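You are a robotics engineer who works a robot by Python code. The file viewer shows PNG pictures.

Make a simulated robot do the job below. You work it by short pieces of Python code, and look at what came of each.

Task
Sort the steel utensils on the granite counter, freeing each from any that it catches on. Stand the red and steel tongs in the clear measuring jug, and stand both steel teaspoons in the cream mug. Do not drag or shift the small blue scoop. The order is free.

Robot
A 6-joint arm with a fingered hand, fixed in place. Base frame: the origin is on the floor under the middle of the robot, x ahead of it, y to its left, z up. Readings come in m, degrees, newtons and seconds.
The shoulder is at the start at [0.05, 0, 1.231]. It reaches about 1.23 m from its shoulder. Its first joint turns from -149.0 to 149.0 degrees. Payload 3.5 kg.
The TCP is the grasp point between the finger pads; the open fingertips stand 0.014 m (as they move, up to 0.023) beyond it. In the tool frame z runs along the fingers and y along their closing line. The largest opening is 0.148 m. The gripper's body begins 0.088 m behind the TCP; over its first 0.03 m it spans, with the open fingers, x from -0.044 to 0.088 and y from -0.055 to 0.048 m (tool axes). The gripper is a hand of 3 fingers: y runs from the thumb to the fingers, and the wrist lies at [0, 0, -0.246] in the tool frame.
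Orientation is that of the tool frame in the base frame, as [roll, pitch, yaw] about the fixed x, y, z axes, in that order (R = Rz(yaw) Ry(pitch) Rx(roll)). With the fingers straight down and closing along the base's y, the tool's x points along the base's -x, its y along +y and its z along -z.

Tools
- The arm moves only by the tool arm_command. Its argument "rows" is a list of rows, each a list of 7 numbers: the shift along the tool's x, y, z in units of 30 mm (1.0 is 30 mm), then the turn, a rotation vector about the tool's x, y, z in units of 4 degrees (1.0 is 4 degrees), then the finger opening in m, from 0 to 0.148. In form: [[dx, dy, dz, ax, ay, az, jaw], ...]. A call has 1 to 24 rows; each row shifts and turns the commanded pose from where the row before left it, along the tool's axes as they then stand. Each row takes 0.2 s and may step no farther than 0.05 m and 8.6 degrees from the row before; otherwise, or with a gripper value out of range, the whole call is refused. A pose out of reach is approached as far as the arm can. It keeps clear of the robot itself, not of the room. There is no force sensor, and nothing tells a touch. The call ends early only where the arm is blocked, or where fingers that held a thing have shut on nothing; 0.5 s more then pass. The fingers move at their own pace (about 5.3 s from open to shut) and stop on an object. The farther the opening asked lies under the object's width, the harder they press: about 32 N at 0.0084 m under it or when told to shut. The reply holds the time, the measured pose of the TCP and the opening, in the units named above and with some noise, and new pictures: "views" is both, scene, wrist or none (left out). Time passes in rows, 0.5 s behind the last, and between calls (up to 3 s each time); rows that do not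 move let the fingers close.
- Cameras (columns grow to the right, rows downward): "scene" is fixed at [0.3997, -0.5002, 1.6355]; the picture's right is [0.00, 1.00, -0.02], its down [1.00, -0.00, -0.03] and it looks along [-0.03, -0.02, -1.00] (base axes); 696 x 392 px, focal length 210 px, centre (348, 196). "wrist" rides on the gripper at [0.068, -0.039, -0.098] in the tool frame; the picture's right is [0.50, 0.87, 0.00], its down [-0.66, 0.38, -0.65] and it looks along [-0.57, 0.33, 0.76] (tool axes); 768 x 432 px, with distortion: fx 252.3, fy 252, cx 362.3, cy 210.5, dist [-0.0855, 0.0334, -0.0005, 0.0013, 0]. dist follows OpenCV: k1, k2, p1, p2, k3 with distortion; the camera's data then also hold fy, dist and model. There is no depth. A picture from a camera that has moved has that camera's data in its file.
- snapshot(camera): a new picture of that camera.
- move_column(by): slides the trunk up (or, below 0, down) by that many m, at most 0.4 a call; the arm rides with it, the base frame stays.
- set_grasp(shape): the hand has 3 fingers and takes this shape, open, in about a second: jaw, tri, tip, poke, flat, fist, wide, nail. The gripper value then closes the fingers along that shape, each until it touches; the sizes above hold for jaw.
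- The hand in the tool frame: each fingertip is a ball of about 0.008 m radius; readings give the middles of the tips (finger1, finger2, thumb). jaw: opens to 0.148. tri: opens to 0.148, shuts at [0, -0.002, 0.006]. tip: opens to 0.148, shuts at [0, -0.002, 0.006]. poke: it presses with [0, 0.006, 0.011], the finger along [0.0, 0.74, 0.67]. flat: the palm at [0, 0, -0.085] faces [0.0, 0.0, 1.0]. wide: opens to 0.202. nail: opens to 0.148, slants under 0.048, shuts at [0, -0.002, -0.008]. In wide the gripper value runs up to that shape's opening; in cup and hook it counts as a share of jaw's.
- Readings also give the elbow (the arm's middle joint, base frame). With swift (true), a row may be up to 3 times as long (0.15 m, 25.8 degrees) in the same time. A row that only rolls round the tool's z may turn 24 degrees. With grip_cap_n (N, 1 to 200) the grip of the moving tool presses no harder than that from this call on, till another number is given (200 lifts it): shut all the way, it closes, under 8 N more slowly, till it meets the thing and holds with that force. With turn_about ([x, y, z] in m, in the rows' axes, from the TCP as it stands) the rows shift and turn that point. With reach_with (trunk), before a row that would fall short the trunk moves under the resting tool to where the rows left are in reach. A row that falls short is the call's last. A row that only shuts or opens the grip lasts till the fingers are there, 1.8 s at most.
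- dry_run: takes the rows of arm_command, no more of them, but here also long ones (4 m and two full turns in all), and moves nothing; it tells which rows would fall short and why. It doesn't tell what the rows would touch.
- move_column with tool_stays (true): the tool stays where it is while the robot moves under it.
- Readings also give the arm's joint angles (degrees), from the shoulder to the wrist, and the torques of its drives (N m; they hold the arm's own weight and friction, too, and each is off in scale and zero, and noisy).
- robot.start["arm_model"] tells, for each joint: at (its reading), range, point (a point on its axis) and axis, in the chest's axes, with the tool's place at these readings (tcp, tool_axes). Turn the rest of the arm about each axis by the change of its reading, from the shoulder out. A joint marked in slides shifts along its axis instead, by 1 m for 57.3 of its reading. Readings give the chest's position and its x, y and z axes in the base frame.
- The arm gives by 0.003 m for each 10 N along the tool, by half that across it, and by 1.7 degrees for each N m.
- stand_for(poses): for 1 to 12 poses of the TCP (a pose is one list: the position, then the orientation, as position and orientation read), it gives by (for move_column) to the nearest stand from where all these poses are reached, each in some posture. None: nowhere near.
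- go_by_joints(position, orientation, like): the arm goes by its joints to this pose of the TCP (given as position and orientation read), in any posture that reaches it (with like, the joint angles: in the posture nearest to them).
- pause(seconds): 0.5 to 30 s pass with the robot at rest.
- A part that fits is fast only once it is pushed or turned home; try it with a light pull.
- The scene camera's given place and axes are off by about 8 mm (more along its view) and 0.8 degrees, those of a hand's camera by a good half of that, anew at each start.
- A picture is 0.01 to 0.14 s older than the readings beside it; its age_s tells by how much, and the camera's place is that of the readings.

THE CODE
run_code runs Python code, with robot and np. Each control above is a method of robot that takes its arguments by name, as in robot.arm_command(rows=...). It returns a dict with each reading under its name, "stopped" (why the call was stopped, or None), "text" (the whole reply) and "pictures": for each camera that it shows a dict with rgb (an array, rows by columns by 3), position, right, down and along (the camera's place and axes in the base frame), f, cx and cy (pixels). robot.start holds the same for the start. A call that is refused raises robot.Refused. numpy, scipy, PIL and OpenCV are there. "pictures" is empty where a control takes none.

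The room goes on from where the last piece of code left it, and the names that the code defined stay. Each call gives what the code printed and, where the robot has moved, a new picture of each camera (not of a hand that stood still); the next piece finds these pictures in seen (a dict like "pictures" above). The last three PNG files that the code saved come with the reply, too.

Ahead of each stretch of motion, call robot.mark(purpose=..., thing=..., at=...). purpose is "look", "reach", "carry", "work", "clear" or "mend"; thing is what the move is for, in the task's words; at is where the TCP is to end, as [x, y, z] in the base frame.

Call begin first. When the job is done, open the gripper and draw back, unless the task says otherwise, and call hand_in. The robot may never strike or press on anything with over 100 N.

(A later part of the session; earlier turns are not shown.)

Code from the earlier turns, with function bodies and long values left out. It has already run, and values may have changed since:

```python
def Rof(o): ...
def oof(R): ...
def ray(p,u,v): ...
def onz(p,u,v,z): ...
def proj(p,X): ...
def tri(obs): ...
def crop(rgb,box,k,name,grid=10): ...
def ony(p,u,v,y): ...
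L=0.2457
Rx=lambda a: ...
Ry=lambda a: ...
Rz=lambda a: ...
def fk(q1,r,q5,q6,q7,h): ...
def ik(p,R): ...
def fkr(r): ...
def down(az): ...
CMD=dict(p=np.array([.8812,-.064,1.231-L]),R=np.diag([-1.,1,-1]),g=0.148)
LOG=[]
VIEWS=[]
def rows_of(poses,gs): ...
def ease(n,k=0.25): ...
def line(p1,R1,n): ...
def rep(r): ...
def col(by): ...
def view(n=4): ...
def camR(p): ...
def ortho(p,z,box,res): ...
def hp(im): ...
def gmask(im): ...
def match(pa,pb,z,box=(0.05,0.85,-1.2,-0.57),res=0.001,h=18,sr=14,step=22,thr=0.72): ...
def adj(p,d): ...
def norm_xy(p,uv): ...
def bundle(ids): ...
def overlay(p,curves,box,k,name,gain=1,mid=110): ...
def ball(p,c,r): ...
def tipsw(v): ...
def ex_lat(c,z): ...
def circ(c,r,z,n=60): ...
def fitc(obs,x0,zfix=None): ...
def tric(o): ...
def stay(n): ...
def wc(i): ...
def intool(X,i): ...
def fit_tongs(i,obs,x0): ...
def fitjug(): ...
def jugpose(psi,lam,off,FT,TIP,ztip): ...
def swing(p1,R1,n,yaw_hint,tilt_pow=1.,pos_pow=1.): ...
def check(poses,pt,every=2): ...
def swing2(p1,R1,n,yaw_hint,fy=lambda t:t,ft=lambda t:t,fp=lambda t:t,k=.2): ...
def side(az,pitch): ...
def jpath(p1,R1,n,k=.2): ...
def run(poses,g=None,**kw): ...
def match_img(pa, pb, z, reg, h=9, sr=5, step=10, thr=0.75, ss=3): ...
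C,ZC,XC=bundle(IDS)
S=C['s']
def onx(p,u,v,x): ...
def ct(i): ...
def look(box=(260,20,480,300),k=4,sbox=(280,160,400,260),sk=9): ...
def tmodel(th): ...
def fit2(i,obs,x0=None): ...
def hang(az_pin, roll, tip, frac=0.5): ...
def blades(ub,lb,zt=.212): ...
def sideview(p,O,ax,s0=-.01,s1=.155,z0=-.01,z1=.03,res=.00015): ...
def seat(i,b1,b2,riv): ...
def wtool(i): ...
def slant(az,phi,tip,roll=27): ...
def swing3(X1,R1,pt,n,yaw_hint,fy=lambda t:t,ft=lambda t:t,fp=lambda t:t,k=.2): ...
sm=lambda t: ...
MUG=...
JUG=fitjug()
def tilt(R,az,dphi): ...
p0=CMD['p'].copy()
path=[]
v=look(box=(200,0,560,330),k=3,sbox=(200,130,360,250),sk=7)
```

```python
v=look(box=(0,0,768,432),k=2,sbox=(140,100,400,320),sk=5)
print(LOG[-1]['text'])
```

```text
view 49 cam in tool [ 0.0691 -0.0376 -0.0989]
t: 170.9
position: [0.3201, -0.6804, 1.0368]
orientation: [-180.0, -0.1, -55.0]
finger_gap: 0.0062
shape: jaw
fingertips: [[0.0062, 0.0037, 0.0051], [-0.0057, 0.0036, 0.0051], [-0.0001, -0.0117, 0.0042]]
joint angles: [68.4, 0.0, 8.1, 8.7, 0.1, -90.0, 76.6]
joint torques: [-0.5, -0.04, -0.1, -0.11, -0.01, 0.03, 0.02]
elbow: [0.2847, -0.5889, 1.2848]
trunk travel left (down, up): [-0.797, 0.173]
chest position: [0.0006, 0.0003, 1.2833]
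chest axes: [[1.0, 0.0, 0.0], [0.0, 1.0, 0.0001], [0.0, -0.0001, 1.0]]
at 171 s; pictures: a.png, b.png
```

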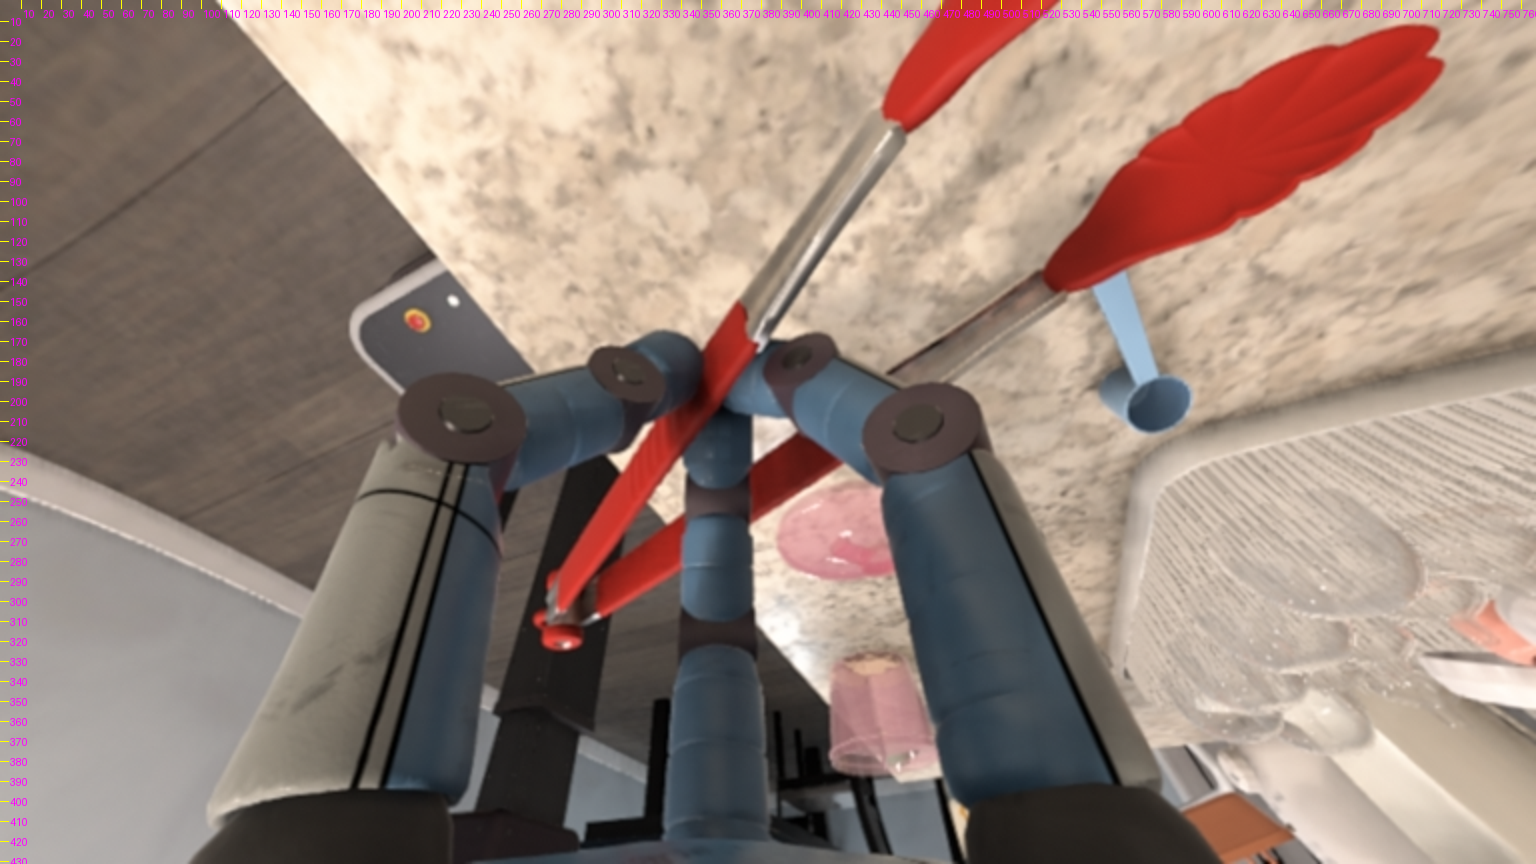

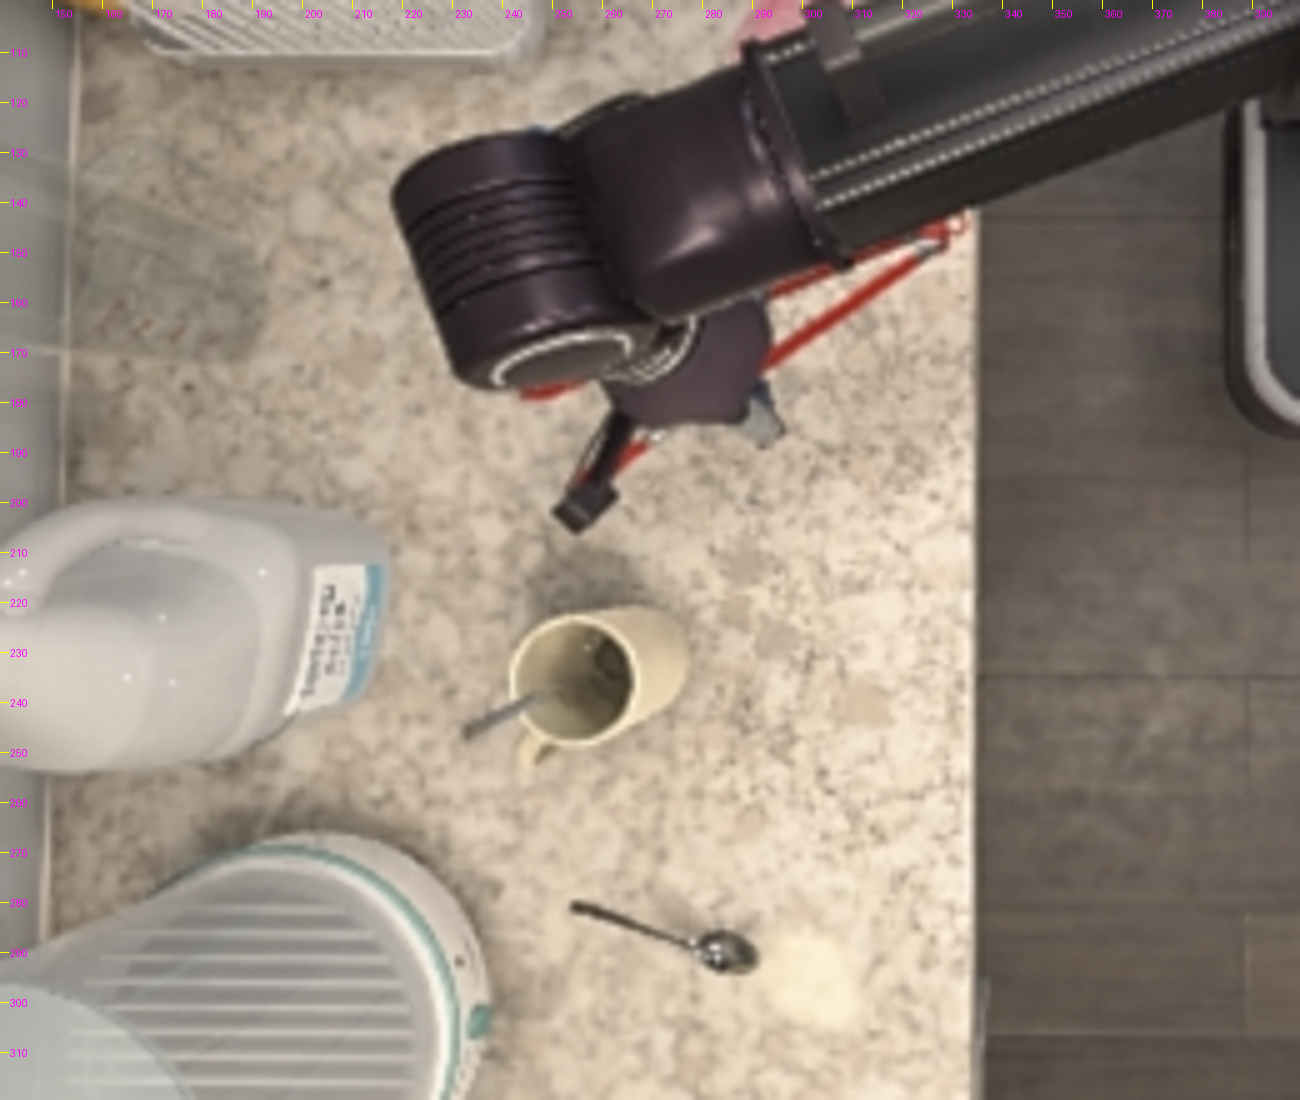

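```python
crop(VIEWS[0]['scene'] if 'scene' in VIEWS[0] else v['scene'],(80,0,400,220),4,'a.png',20)
crop(v['rgb'],(500,150,768,432),4,'b.png',20)
c=ct(49)
for nm,(u,w) in dict(PIP=(233.5,207.5),DIP=(313.5,186),base=(165,405)).items():
    o,d=ray(c,u,w)
    for xx in (0.009,0.011): print(nm,xx,(o+d*(xx-o[0])/d[0]).round(4))
for i,vv in enumerate(VIEWS): print(i,np.round(vv['position'],2),np.round(vv['along'],2), vv['r']['finger_gap'] if 'r' in vv else None, vv['r']['shape'] if 'r' in vv else None)
```

```text
PIP 0.009 [ 0.009  -0.0441 -0.0393]
PIP 0.011 [ 0.011  -0.0438 -0.0412]
DIP 0.009 [ 0.009  -0.0232 -0.0144]
DIP 0.011 [ 0.011  -0.0236 -0.0172]
base 0.009 [ 0.009  -0.0385 -0.0845]
base 0.011 [ 0.011  -0.0384 -0.0848]
0 [ 0.41 -0.48  1.15] [ 0.58 -0.3  -0.76] 0.1479 jaw
1 [ 0.31 -0.6   1.15] [ 0.47 -0.45 -0.76] 0.1146 jaw
2 [ 0.23 -0.69  1.15] [ 0.36 -0.55 -0.76] 0.0894 jaw
3 [ 0.24 -0.67  1.04] [ 0.36 -0.54 -0.76] 0.0852 jaw
4 [ 0.24 -0.67  1.04] [ 0.36 -0.54 -0.76] 0.0249 jaw
5 [ 0.24 -0.67  1.15] [ 0.36 -0.54 -0.76] 0.0186 jaw
6 [ 0.24 -0.67  1.28] [ 0.36 -0.54 -0.76] 0.0187 jaw
7 [ 0.37 -0.76  1.34] [-0.13 -0.22 -0.97] 0.0008 jaw
8 [ 0.38 -0.76  1.34] [-0.13 -0.22 -0.97] 0.0008 jaw
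9 [ 0.5  -0.34  1.06] [-0.02 -0.93 -0.36] 0.0604 jaw
10 [ 0.5  -0.34  0.97] [-0.02 -0.93 -0.36] 0.0604 jaw
11 [ 0.46 -0.39  0.96] [-0.02 -0.93 -0.36] 0.0604 jaw
12 [ 0.46 -0.39  0.96] [-0.02 -0.93 -0.36] 0.03 jaw
13 [ 0.46 -0.39  0.96] [-0.02 -0.93 -0.36] 0.0266 jaw
14 [ 0.31 -0.42  0.97] [ 0.4  -0.84 -0.35] 0.0152 jaw
15 [ 0.31 -0.42  0.96] [ 0.4  -0.85 -0.35] 0.0494 jaw
16 [ 0.31 -0.42  0.96] [ 0.4  -0.85 -0.35] 0.0253 jaw
17 [ 0.31 -0.42  0.96] [ 0.4  -0.85 -0.35] 0.0241 jaw
18 [ 0.31 -0.42  0.96] [ 0.4  -0.85 -0.35] 0.0241 jaw
19 [ 0.31 -0.42  0.96] [ 0.4  -0.84 -0.35] 0.0229 jaw
20 [ 0.31 -0.42  0.96] [ 0.4  -0.84 -0.36] 0.0218 jaw
21 [ 0.31 -0.42  0.96] [ 0.4  -0.84 -0.36] 0.0225 jaw
22 [ 0.31 -0.42  0.96] [ 0.4  -0.85 -0.35] 0.0228 jaw
23 [ 0.33 -0.43  1.05] [ 0.26 -0.81 -0.53] 0.0222 jaw
24 [ 0.34 -0.63  1.28] [ 0.46  0.15 -0.88] 0.0224 jaw
25 [ 0.59 -0.43  0.85] [ 0.65 -0.16 -0.74] 0.0224 jaw
26 [ 0.59 -0.43  0.45] [ 0.65 -0.16 -0.74] 0.022 jaw
27 [ 0.6  -0.44  0.37] [ 0.64 -0.18 -0.75] 0.0231 jaw
28 [ 0.6  -0.44  0.34] [ 0.64 -0.19 -0.75] 0.0231 jaw
29 [ 0.6  -0.44  0.34] [ 0.64 -0.19 -0.75] 0.0224 jaw
30 [ 0.6  -0.44  0.38] [ 0.64 -0.18 -0.74] 0.022 jaw
31 [ 0.59 -0.42  0.36] [ 0.69 -0.06 -0.72] 0.022 jaw
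32 [ 0.58 -0.42  0.34] [ 0.68 -0.07 -0.73] 0.0224 jaw
33 [ 0.58 -0.43  0.33] [ 0.68 -0.07 -0.73] 0.0232 jaw
34 [ 0.58 -0.43  0.36] [ 0.67 -0.07 -0.73] 0.0224 jaw
35 [ 0.58 -0.43  0.43] [ 0.68 -0.07 -0.73] 0.0221 jaw
36 [ 0.57 -0.33  0.45] [-0.56 -0.21 -0.8 ] 0.0215 jaw
37 [ 0.56 -0.33  1.32] [-0.55 -0.22 -0.8 ] 0.0222 jaw
38 [ 0.46 -0.5   1.37] [-0.38 -0.5  -0.78] 0.0218 jaw
39 [ 0.46 -0.57  1.38] [-0.36 -0.54 -0.76] 0.0218 jaw
40 [ 0.51 -0.65  1.34] [-0.48 -0.31 -0.82] 0.0217 jaw
41 [ 0.51 -0.65  1.34] [-0.48 -0.31 -0.82] 0.021 jaw
42 [ 0.51 -0.65  1.34] [-0.48 -0.31 -0.82] 0.0 jaw
43 [ 0.51 -0.65  1.34] [-0.48 -0.31 -0.82] 0.0 jaw
44 [ 0.61 -0.61  1.07] [-0.65  0.08 -0.76] 0.0415 jaw
45 [ 0.61 -0.61  1.02] [-0.65  0.08 -0.76] 0.0415 jaw
46 [ 0.61 -0.61  1.02] [-0.65  0.08 -0.76] 0.0067 jaw
47 [ 0.61 -0.61  1.05] [-0.65  0.08 -0.76] 0.0067 jaw
48 [ 0.39 -0.72  1.14] [-0.59  0.28 -0.76] 0.0062 jaw
49 [ 0.39 -0.72  1.14] [-0.59  0.28 -0.76] 0.0062 jaw
at 171 s; pictures: a.png, b.png
```

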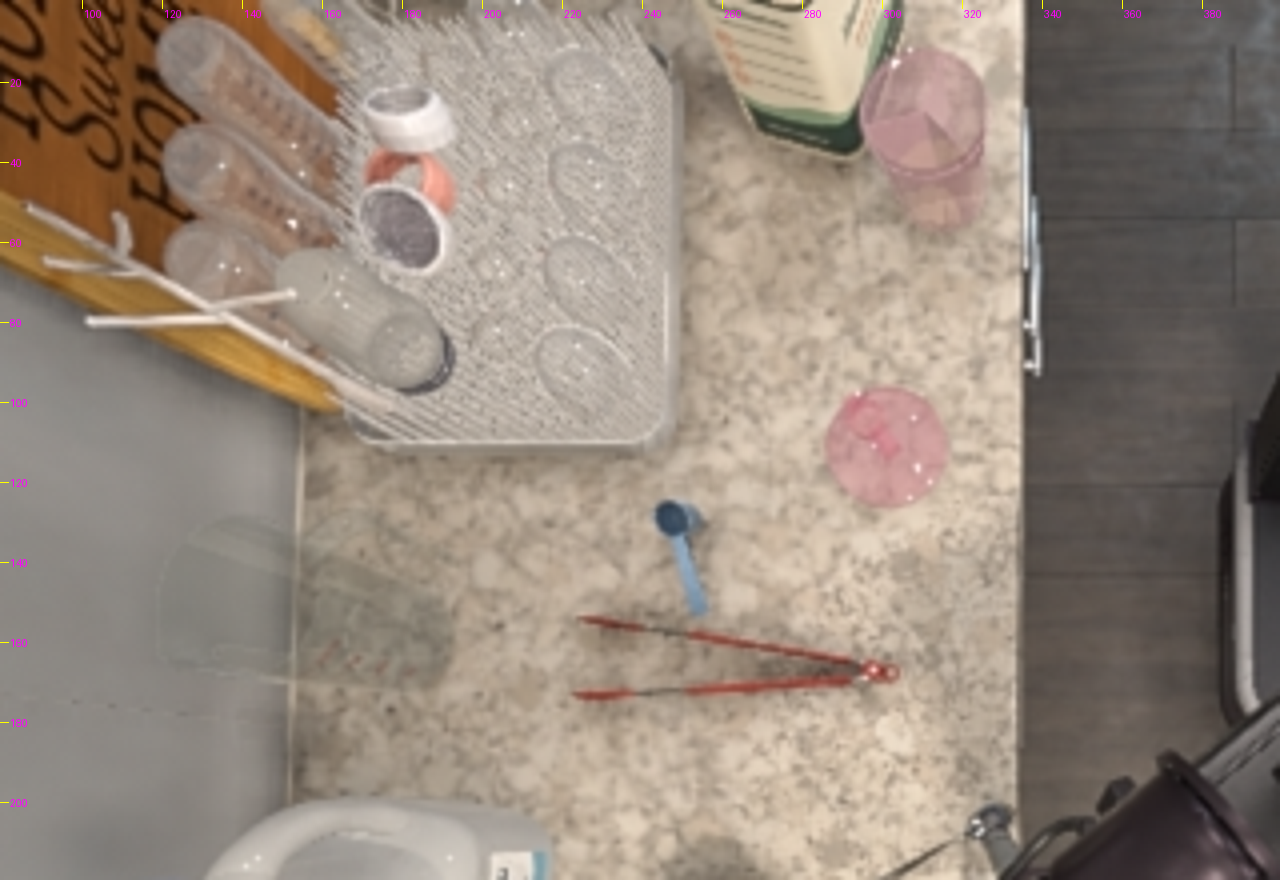

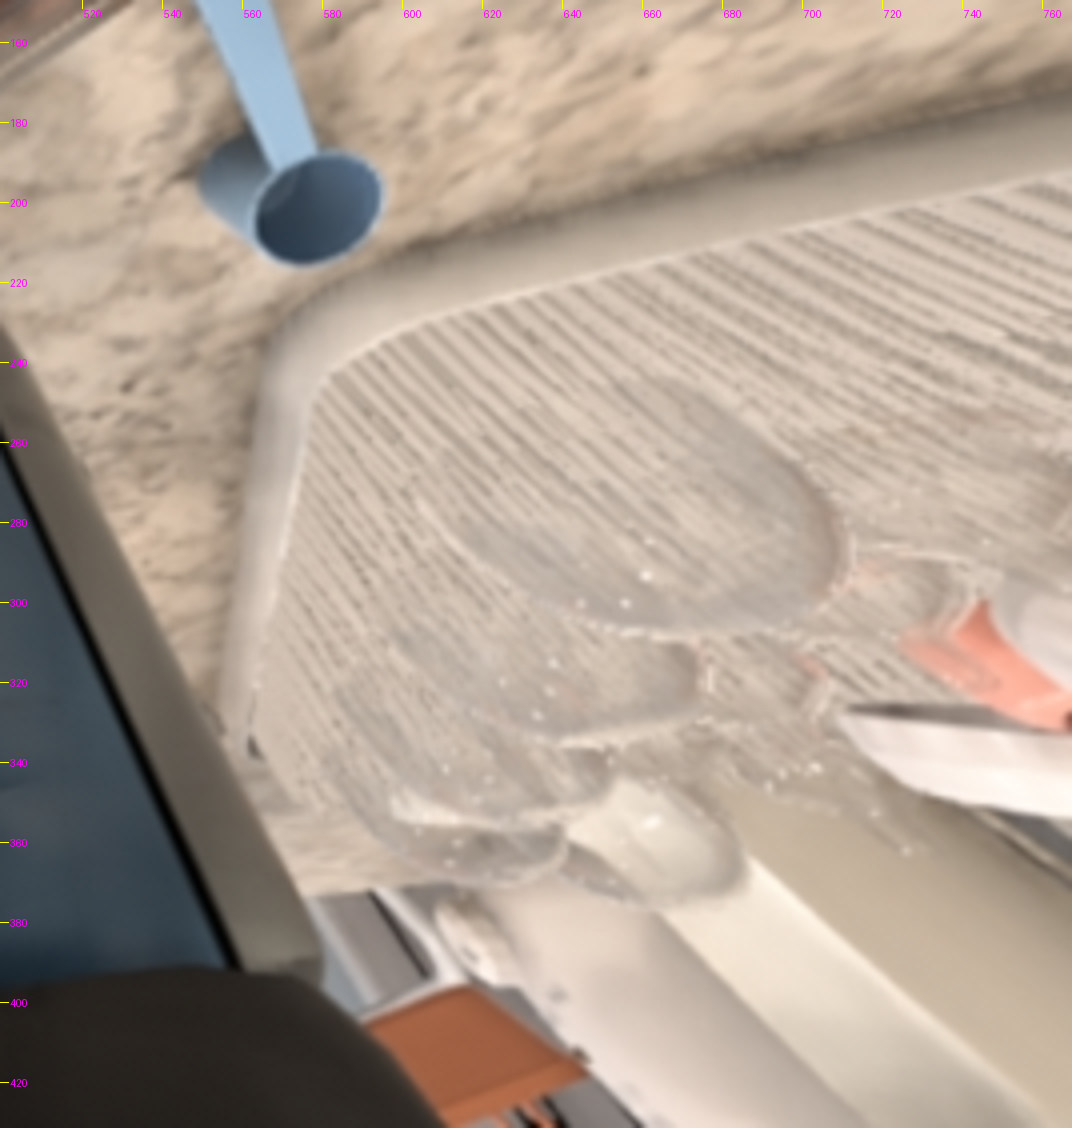

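```python
def seg(a,b,n=12): return np.linspace(a,b,n)
def handpts(op):
    # returns pts,radius in tool frame ; op: extra opening of tip radius
    P=[];r=[]
    for d in ([0,-1],[.866,.5],[-.866,.5]):
        d=np.array(d)
        J=[(0.037,-0.085,.012),(0.044+.55*op,-0.040,.0115),(0.0233+.85*op,-0.015,.0095),(0.0105+op,0.005,.008)]
        for a,b in zip(J[:-1],J[1:]):
            for s in seg(a,b,8): P.append([*(d*s[0]),s[1]]);r.append(s[2])
    for z in(-.088,-.11,-.136):
        for t in np.linspace(0,2*np.pi,24): P.append([.05*np.cos(t),.05*np.sin(t),z]);r.append(0)
    return np.array(P),np.array(r)
RING=np.array([-.160,0.0,.013]);HINGE=np.array([-.139,.003,.012]);TA=np.array([.121,-.003,0]);TB=np.array([.118,.068,.008])
def rimdist(X):
    rr=np.hypot(X[:,0]-JUG[0],X[:,1]-JUG[1]);zz=X[:,2]
    rw=.046+(.0605-.046)*(np.minimum(zz,1.056)-ZC)/(1.056-ZC)
    return np.hypot(rr-rw,np.maximum(zz-1.056,0))
def Rj(az,ph,ro): return tilt(down(az),az,90-ph)@Rz(ro)
def ev(az,ph,ro,off,lat,zr=ZC+.010):
    R=Rj(az,ph,ro);u=Rz(az)[:,0];w=Rz(az-90)[:,0]
    ring=np.r_[JUG[:2],zr]+off*u+lat*w;p=ring-R@RING
    out=[]
    for T,hy in((TA,-.007),(TB,.007)):
        a=p+R@(HINGE+[0,hy,0]);b=p+R@T;x=a+(b-a)*(1.056-a[2])/(b[2]-a[2]);x=x+R[:,2]*.007
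        out.append(np.hypot(*(x[:2]-JUG[:2])))
    cl=[]
    for op in(0,.012,.02):
        P,r=handpts(op);cl.append((rimdist(p+P@R.T)-r).min())
    print(az,ph,ro,off,lat,'p',p.round(3),'arm r',np.round(out,3),'clear',np.round(cl,3),'tips',(p+R@TA).round(3),(p+R@TB).round(3),'ik',ik(p,R).round(2))
    return p,R
print(JUG)
for a in [(-38,25,-7,-.02,0),(-38,25,-13,-.02,.015),(-38,30,-10,-.03,.008),(-38,30,-13,-.03,.015),(-38,33,-10,-.035,.008),(-38,35,-10,-.037,.008),(-35,33,-8,-.035,.004),(-30,33,-8,-.035,.004)]: ev(*a)
```

```text
[ 0.2542 -1.1018  0.0463  0.0605  1.056 ]
-38 25 -7 -0.02 0 p [ 0.294 -1.108  1.069] arm r [0.047 0.051] clear [0.007 0.001 0.   ] tips [ 0.345 -1.125  1.178] [ 0.309 -1.187  1.179] ik [ 85.96   0.97  57.88 -52.64  13.86   1.17]
-38 25 -13 -0.02 0.015 p [ 0.294 -1.106  1.067] arm r [0.048 0.051] clear [ 0.005 -0.002 -0.005] tips [ 0.352 -1.113  1.173] [ 0.319 -1.176  1.181] ik [ 85.96   0.97  57.88 -52.63   7.86   1.17]
-38 30 -10 -0.03 0.008 p [ 0.296 -1.109  1.063] arm r [0.052 0.055] clear [ 0.002 -0.005 -0.006] tips [ 0.357 -1.127  1.165] [ 0.323 -1.19   1.17 ] ik [ 85.43   0.98  51.9  -54.13  14.67   1.19]
-38 30 -13 -0.03 0.015 p [ 0.296 -1.108  1.061] arm r [0.052 0.055] clear [ 0.002 -0.005 -0.007] tips [ 0.361 -1.12   1.163] [ 0.328 -1.183  1.17 ] ik [ 85.42   0.98  51.9  -54.13  11.68   1.18]
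-38 33 -10 -0.035 0.008 p [ 0.298 -1.111  1.059] arm r [0.056 0.059] clear [-0.    -0.007 -0.006] tips [ 0.363 -1.132  1.158] [ 0.329 -1.194  1.162] ik [ 85.04   0.99  48.41 -55.14  16.89   1.19]
-38 35 -10 -0.037 0.008 p [ 0.3   -1.112  1.056] arm r [0.06  0.064] clear [-0.003 -0.008 -0.005] tips [ 0.368 -1.136  1.153] [ 0.334 -1.198  1.157] ik [ 84.72   0.99  46.11 -55.83  18.38   1.2 ]
-35 33 -8 -0.035 0.004 p [ 0.298 -1.11   1.06 ] arm r [0.055 0.06 ] clear [ 0.    -0.007 -0.006] tips [ 0.362 -1.131  1.16 ] [ 0.33  -1.195  1.161] ik [ 85.45   0.99  49.9  -57.72  16.22   1.19]
-30 33 -8 -0.035 0.004 p [ 0.298 -1.106  1.06 ] arm r [0.055 0.06 ] clear [ 0.    -0.007 -0.006] tips [ 0.365 -1.122  1.16 ] [ 0.338 -1.188  1.161] ik [ 86.02   1.01  51.93 -62.05  12.16   1.19]
at 171 s; pictures: none, as the robot has not moved
```

```python
c9=wtool(9);print(proj(c9,[[0.06,-1.085,1.16],[0.06,-1.085,.95],[*JUG[:2],1.056]]))
crop(VIEWS[9]['rgb'],(0,0,768,432),2,'a.png',50)
c14=wtool(14);print(proj(c14,[[0.06,-1.085,1.16],[0.06,-1.085,.95],[*JUG[:2],1.056]]))
crop(VIEWS[14]['rgb'],(0,0,768,432),2,'b.png',50)
```

```text
[[297.9926  17.4847]
 [363.8856  58.8393]
 [305.0293 101.0948]]
[[ 273.5511 -198.3158]
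 [ 387.0549  -70.0034]
 [ 296.0948    6.6982]]
at 171 s; pictures: a.png, b.png
```

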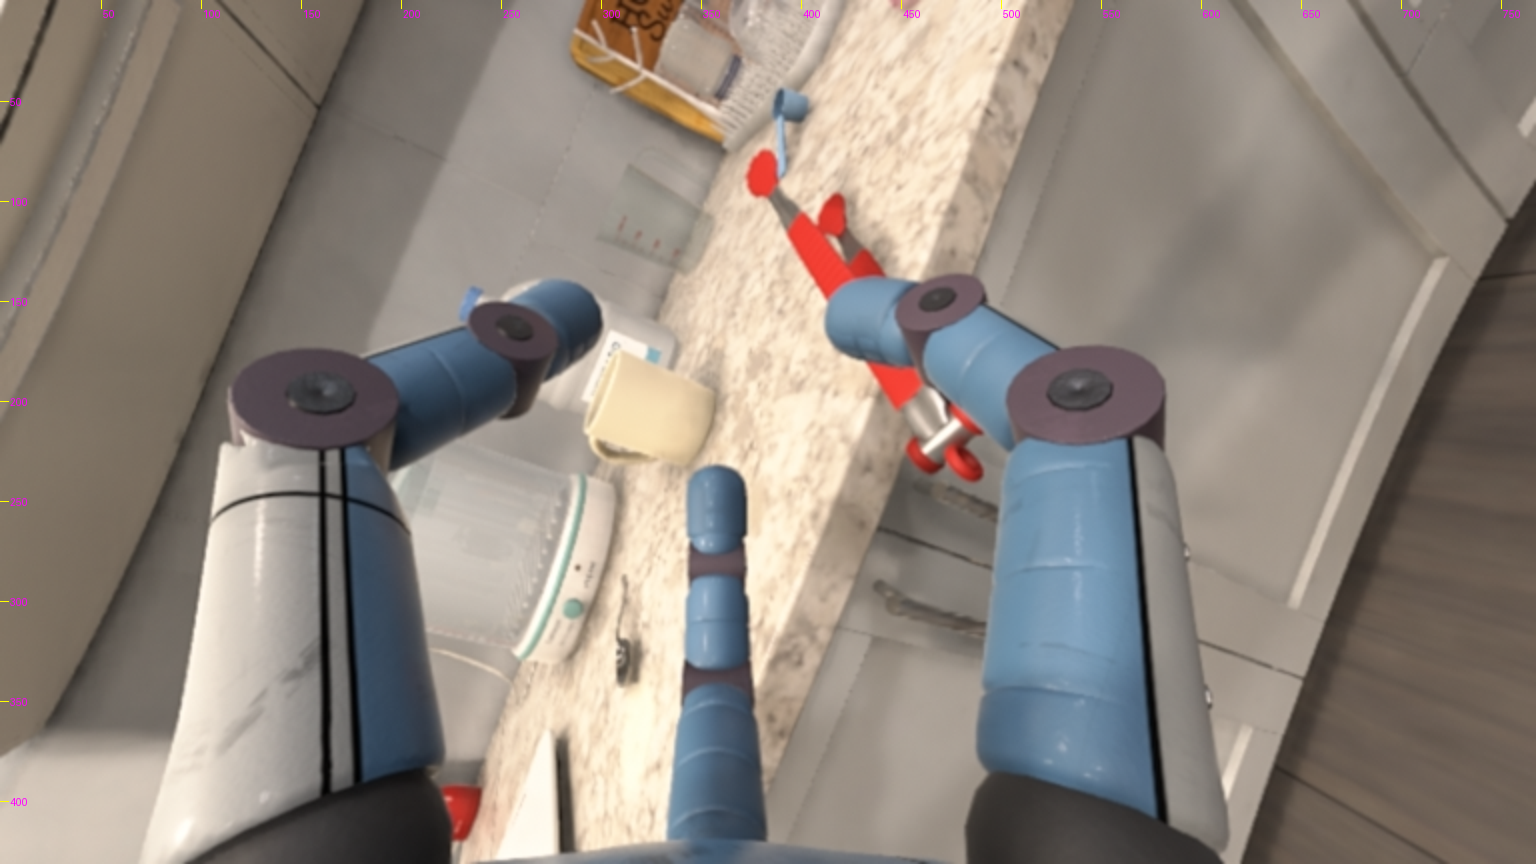

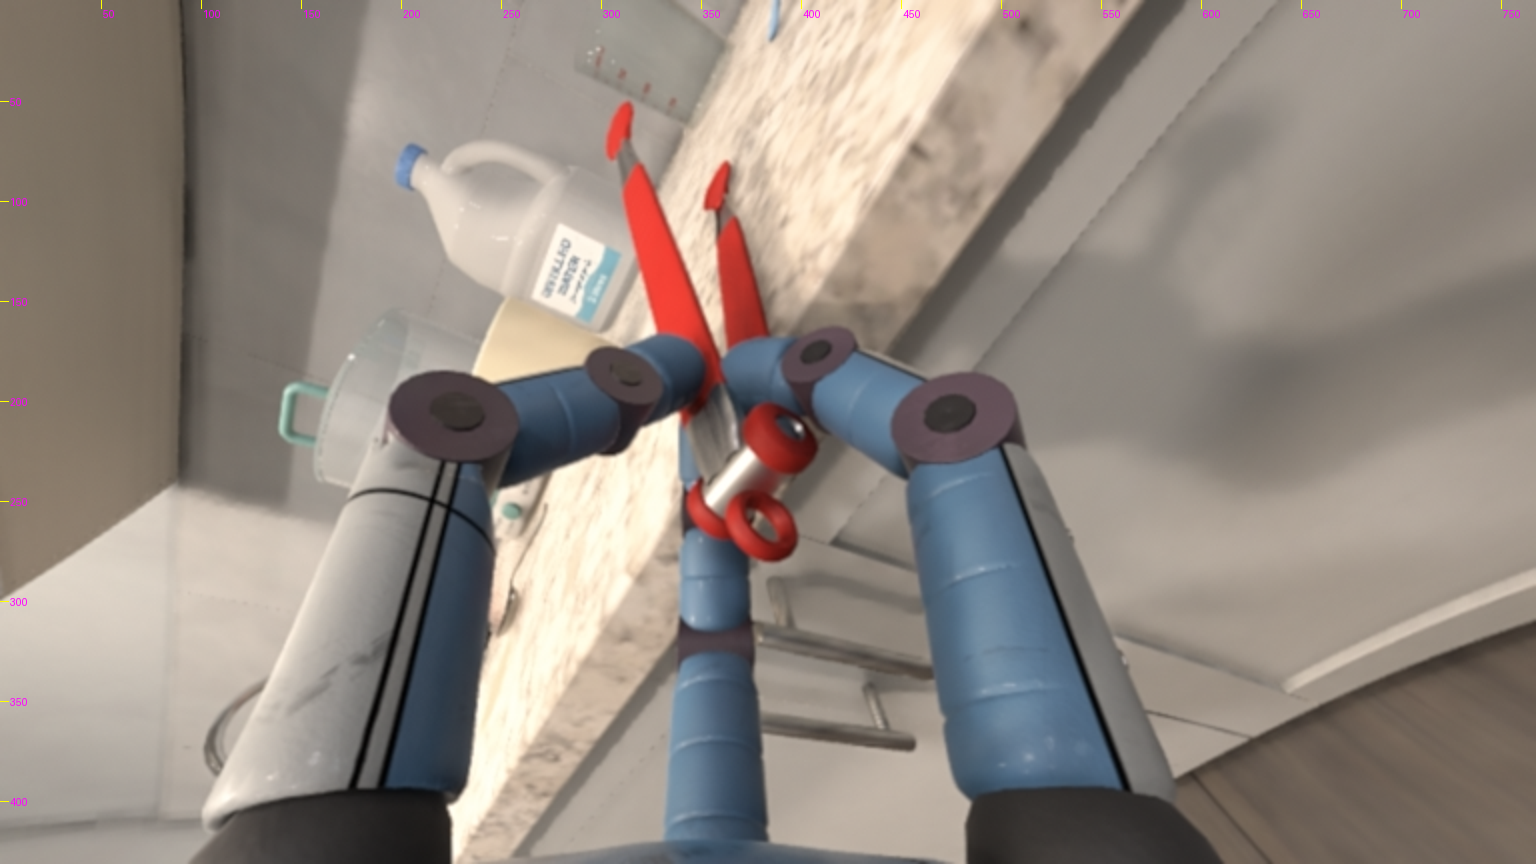

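```python
for nm,a,b in [('top',(86,51),(286,15)),('front',(152,72),(319,18)),('back',(101,79.5),(305,45))]:
    print(nm,tri([(S,*a),(c9,*b)]))
for a in [(-33,25,-14,-.017,.018,ZC+.018),(-33,27,-14,-.022,.018,ZC+.018),(-30,25,-13,-.017,.015,ZC+.018),(-30,24,-13,-.014,.015,ZC+.017)]: pF,RF=ev(*a)
# carry path, evaluated at the raised column
sv=CMD['p'].copy();CMD['p']=sv+[0,0,.06]
ringF=pF+RF@RING
mid=np.array([0.29,-0.97])
Rm=Rj(-40,24,-10)
P1=swing3(mid,Rm,RING,24,15,k=.3)
check(P1,RING,2)
for p,R in P1[3::4]:print((p+R@TA).round(3),(p+R@TB).round(3),(p-L*R[:,2]).round(3))
CMD['p']=sv
```

```text
top (array([ 0.068 , -1.0928,  1.1908]), [array([ 0.1, -0.1]), array([-0. ,  0.1])])
front (array([ 0.0641, -1.0249,  1.1064]), [array([-0.3,  0.5]), array([ 0.3, -0.7])])
back (array([ 0.0894, -1.1431,  1.1197]), [array([ 0.2, -0.4]), array([-0.2,  0.4])])
-33 25 -14 -0.017 0.018 p [ 0.296 -1.104  1.074] arm r [0.046 0.05 ] clear [0.009 0.003 0.002] tips [ 0.355 -1.104  1.18 ] [ 0.328 -1.17   1.189] ik [ 86.53   0.98  59.89 -57.41   3.35   1.18]
-33 27 -14 -0.022 0.018 p [ 0.296 -1.105  1.072] arm r [0.047 0.051] clear [ 0.007  0.001 -0.   ] tips [ 0.358 -1.106  1.176] [ 0.332 -1.172  1.185] ik [ 86.35   0.99  57.58 -57.87   4.66   1.18]
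-30 25 -13 -0.017 0.015 p [ 0.297 -1.102  1.075] arm r [0.047 0.05 ] clear [0.009 0.004 0.003] tips [ 0.355 -1.101  1.181] [ 0.331 -1.168  1.189] ik [ 86.88   0.99  60.89 -60.32   2.41   1.18]
-30 24 -13 -0.014 0.015 p [ 0.297 -1.102  1.074] arm r [0.047 0.051] clear [0.009 0.004 0.003] tips [ 0.354 -1.1    1.182] [ 0.33  -1.167  1.19 ] ik [ 86.95   0.99  62.02 -60.12   1.82   1.17]
max step 0.021081520384123413 4.201583075412622
[ 0.322 -0.686  1.097] [ 0.229 -0.556  1.081] [ 68.41   0.73   0.07 -88.91  76.28   1.34]
[ 0.327 -0.704  1.098] [ 0.233 -0.577  1.073] [ 68.63   0.74   0.4  -85.65  74.79   1.34]
[ 0.335 -0.732  1.101] [ 0.238 -0.611  1.061] [ 69.13   0.74   1.34 -80.27  72.12   1.34]
[ 0.345 -0.77   1.108] [ 0.245 -0.659  1.049] [ 70.06   0.75   3.56 -73.07  67.94   1.34]
[ 0.352 -0.807  1.12 ] [ 0.252 -0.709  1.042] [ 71.34   0.76   7.28 -65.87  62.64   1.34]
[ 0.357 -0.842  1.137] [ 0.259 -0.759  1.04 ] [ 72.92   0.77  12.74 -59.3   56.12   1.34]
[ 0.359 -0.876  1.157] [ 0.267 -0.81   1.044] [ 74.76   0.78  20.21 -53.71  48.11   1.34]
[ 0.359 -0.909  1.181] [ 0.274 -0.86   1.054] [ 76.79   0.8   29.81 -49.51  38.57   1.34]
[ 0.356 -0.94   1.206] [ 0.281 -0.907  1.068] [ 78.81   0.81  40.62 -47.16  28.4    1.34]
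[ 0.352 -0.964  1.226] [ 0.286 -0.942  1.081] [ 80.29   0.83  49.15 -46.58  20.73   1.34]
[ 0.349 -0.978  1.239] [ 0.289 -0.963  1.09 ] [ 81.17   0.84  54.35 -46.68  16.2    1.34]
[ 0.348 -0.982  1.243] [ 0.29  -0.97   1.094] [ 81.46   0.85  56.08 -46.79  14.72   1.34]
every row is in reach
fingertips at the last pose, as now bent (base frame): [[0.352, -0.991, 1.185], [0.347, -0.989, 1.174], [0.359, -0.977, 1.177]]
[ 0.402 -0.799  1.107] [ 0.343 -0.839  1.099] [ 0.319 -0.687  1.343]
[ 0.424 -0.854  1.143] [ 0.37  -0.9    1.139] [ 0.307 -0.707  1.343]
[ 0.437 -0.906  1.201] [ 0.388 -0.959  1.2  ] [ 0.276 -0.736  1.343]
[ 0.43  -0.949  1.27 ] [ 0.387 -1.007  1.271] [ 0.232 -0.775  1.343]
[ 0.41  -0.983  1.33 ] [ 0.372 -1.043  1.335] [ 0.19  -0.82   1.343]
[ 0.4   -0.995  1.351] [ 0.363 -1.056  1.356] [ 0.176 -0.838  1.343]
at 171 s; pictures: scene, wrist
```

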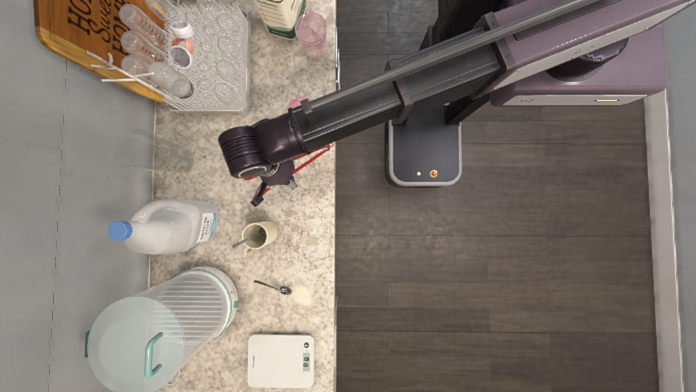

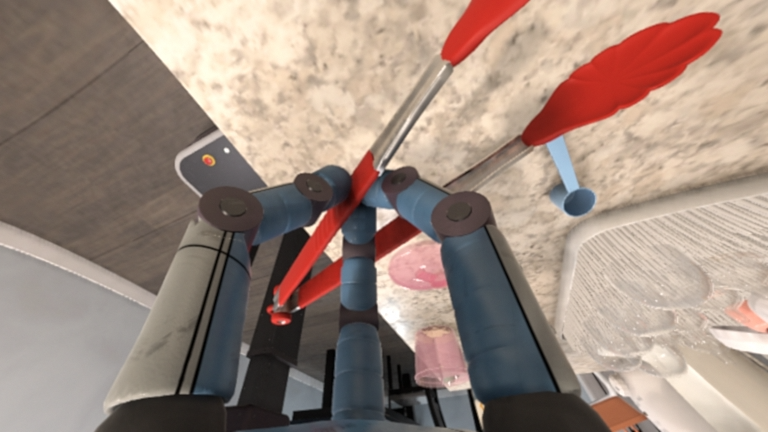

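```python
robot.mark(purpose='carry',thing='red and steel tongs',at=[0.297,-1.102,1.08])
col(.06)
P1=swing3(np.array([0.26,-0.985]),Rj(-35,24,-12),RING,24,18,k=.3)
check(P1,RING,6)
run(P1)
v=look(box=(0,0,768,432),k=2,sbox=(20,60,300,260),sk=5)
```

```text
t 172.1 stop None pos [0.321, -0.6821, 1.098] err mm [ 1.  -2.1  1. ] deg [-0.1 -0.1  0.1] gap 0.0062 
 q [68.4, 0.0, 8.1, 8.7, 0.1, -90.0, 76.6] tq [-0.17, -0.01, 0.38, 0.35, -0.02, 0.02, 0.0] h 1.3425 tips [[0.0056, 0.0032, 0.0056], [-0.0055, 0.0026, 0.0041], [-0.0005, -0.0124, 0.0055]]
max step 0.021725166644109378 4.366973575852212
[ 0.333 -0.733  1.101] [ 0.233 -0.614  1.061] [ 69.24   0.74   1.19 -80.25  70.98   1.34]
[ 0.348 -0.843  1.137] [ 0.244 -0.767  1.04 ] [ 73.84   0.77  14.12 -59.86  51.39   1.34]
[ 0.335 -0.943  1.206] [ 0.255 -0.92   1.069] [ 81.03   0.82  44.55 -51.35  20.4    1.34]
[ 0.321 -0.987  1.243] [ 0.26  -0.985  1.095] [ 84.17   0.86  59.53 -53.33   7.36   1.34]
every row is in reach
fingertips at the last pose, as now bent (base frame): [[0.327, -0.994, 1.245], [0.321, -0.993, 1.235], [0.333, -0.981, 1.237]]
t 177.1 stop None pos [0.3234, -0.9891, 1.2422] err mm [ 1.9 -1.7 -0.6] deg [ 0.3  0.1 -0.1] gap 0.0063 
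 q [84.1, 0.0, 11.9, 12.4, 59.4, -53.5, 7.7] tq [0.52, -0.05, 0.12, 0.17, 0.97, 0.32, -0.03] h 1.3423 tips [[0.0053, 0.0039, 0.0058], [-0.0057, 0.0039, 0.0043], [0.0002, -0.0123, 0.0049]]
view 50 cam in tool [ 0.0681 -0.0376 -0.0947]
at 177 s; pictures: scene, wrist, a.png, b.png
```

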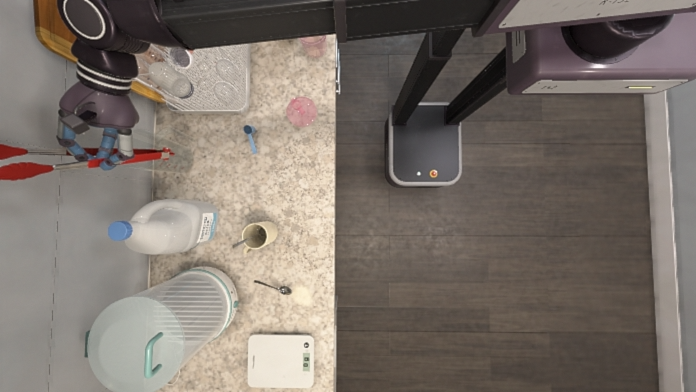

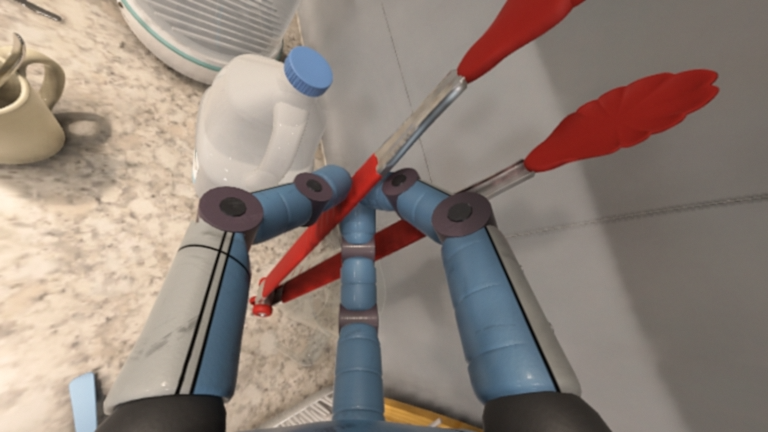

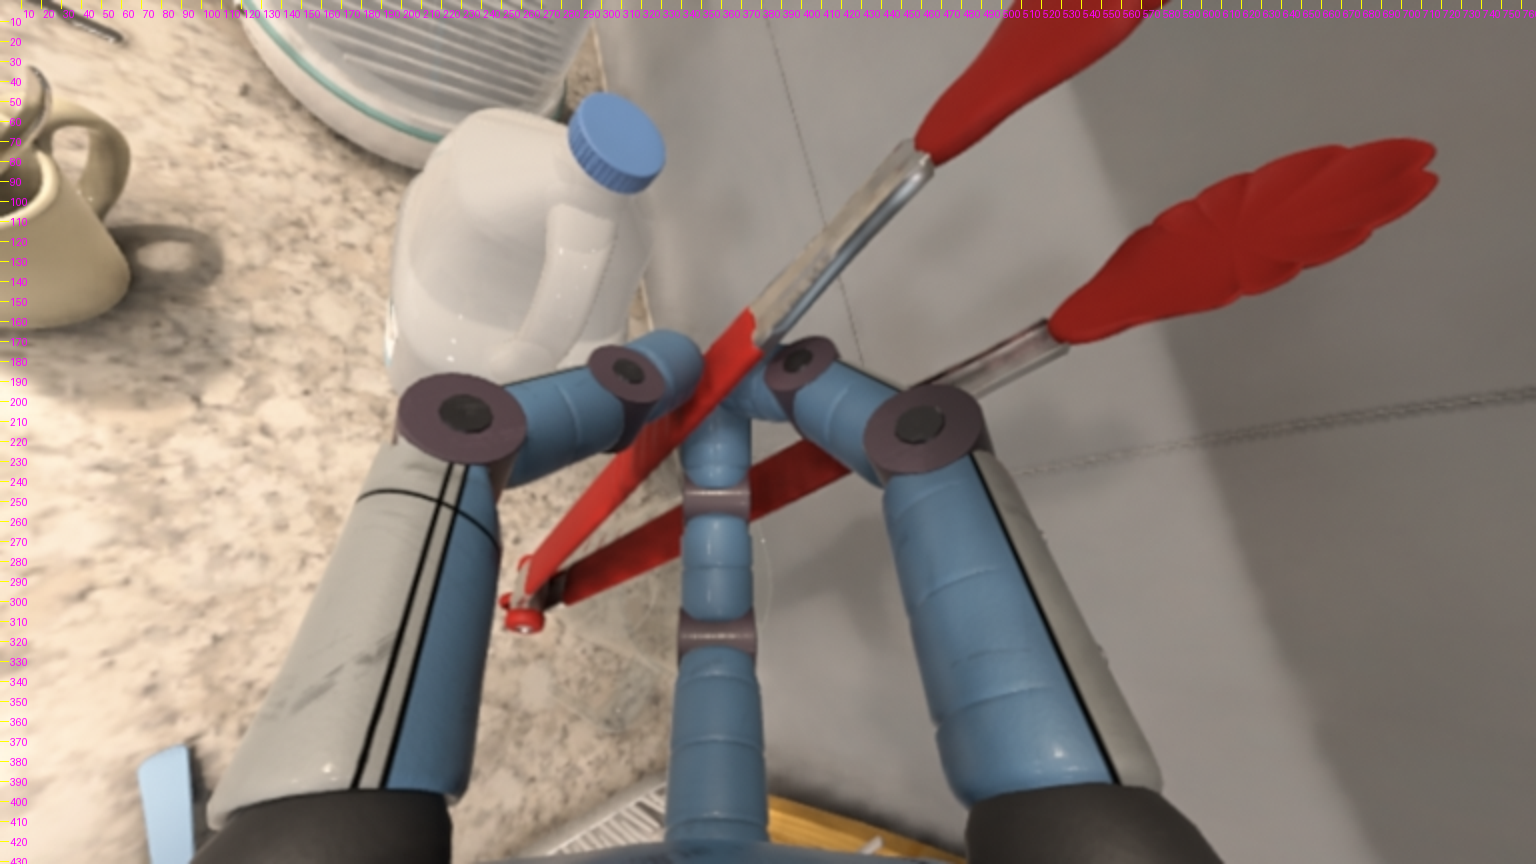

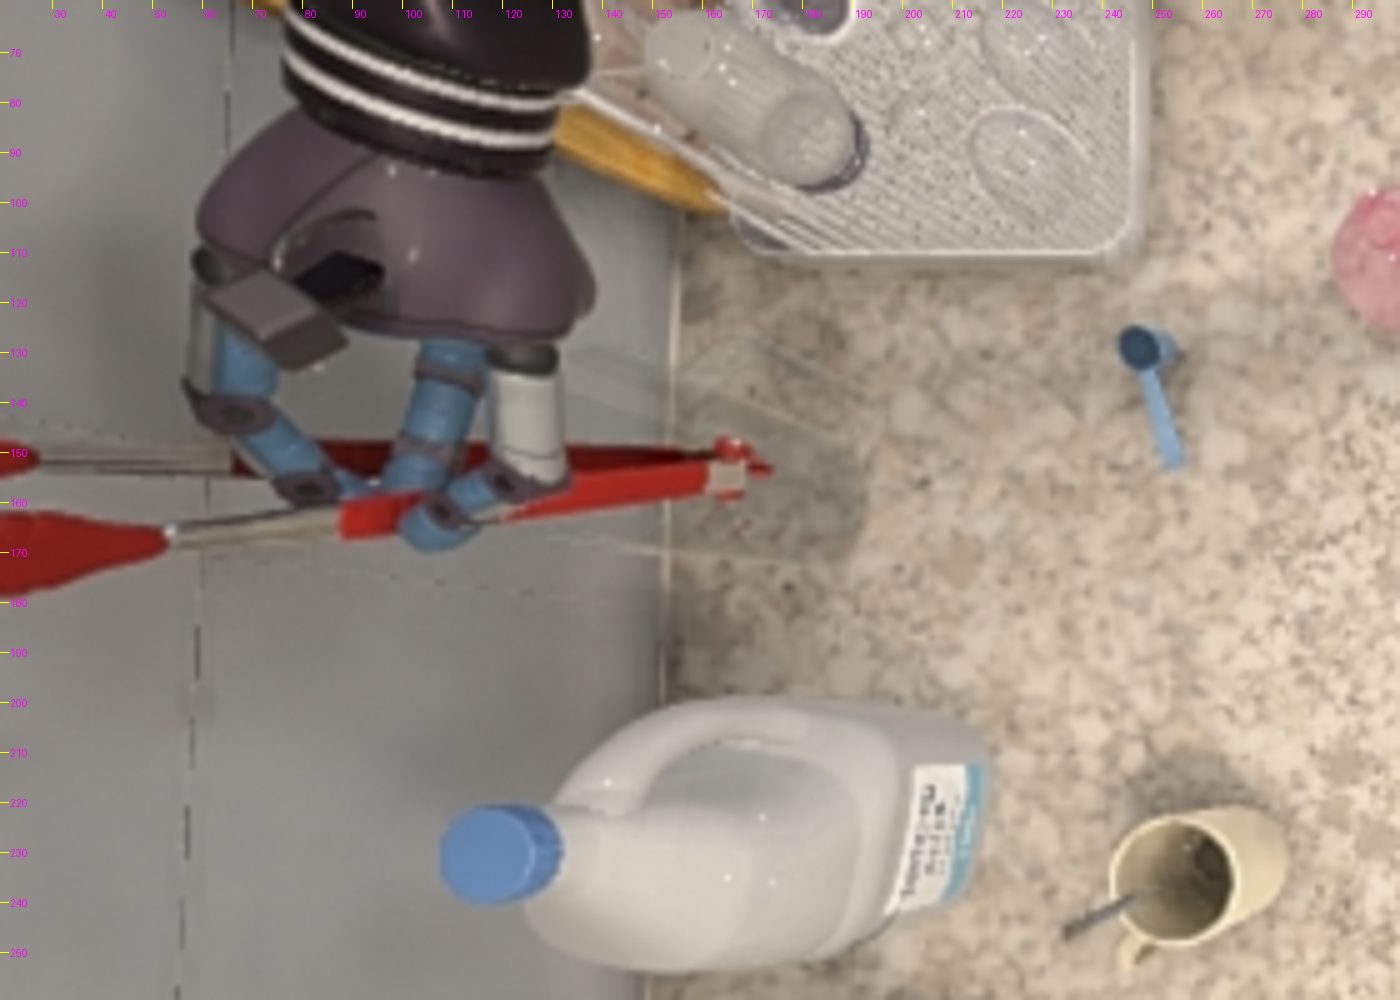

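```python
cw=wtool(50)
K={}
for nm,a,b in [('cap',(166.1,147.6),(262,314)),('ownbase',(53.1,167.5),(462,75)),('freebase',(27.5,151.7),(527,165)),('sleeve',(87.5,163.9),(377,164)),('ring',(172,153.3),(254,300))]:
    X,e=tri([(S,*a),(cw,*b)]);K[nm]=intool(X,50);print(nm,X.round(4),K[nm].round(4),e)
X,e=tri([(S,109,161.5),(cw,313.5,186)]);print('thumbDIP',intool(X,50).round(4),e)
X,e=tri([(S,120.5,156.3),(cw,233,206.5)]);print('thumbPIP',intool(X,50).round(4),e)
overlay(cw,[circ(JUG,.0605,1.056),circ(JUG,.046,ZC)],(220,220,420,400),6,'a.png',gain=2.2,mid=150)
crop((VIEWS[50]['rgb']-150)*2.2+150,(220,220,420,400),6,'b.png')
crop(VIEWS[50]['scene'],(0,120,190,200),8,'c.png')
```

```text
cap [ 0.2655 -0.975   1.1106] [-0.1442 -0.008   0.0034] [array([-0. ,  0.1]), array([0. , 0.2])]
ownbase [ 0.3497 -0.9932  1.3022] [ 0.0655  0.0017 -0.0029] [array([-1.5, -0.5]), array([-5. ,  0.2])]
freebase [ 0.3223 -1.0408  1.3   ] [0.0544 0.0552 0.0025] [array([-1. , -0.7]), array([-3. , -1.5])]
sleeve [ 0.3359 -0.992   1.2573] [ 0.0193 -0.0009  0.0046] [array([-0.7,  0. ]), array([-1.7,  0.9])]
ring [ 0.2761 -0.9752  1.0922] [-0.1559 -0.0164  0.019 ] [array([-0. ,  0.1]), array([-0. ,  0.4])]
thumbDIP [ 0.004  -0.0226 -0.0093] [array([-0.7,  0.3]), array([-1.6,  2. ])]
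thumbPIP [ 0.0059 -0.0448 -0.0365] [array([-0.1,  0.1]), array([-0.4,  0.8])]
at 177 s; pictures: a.png, b.png, c.png
```

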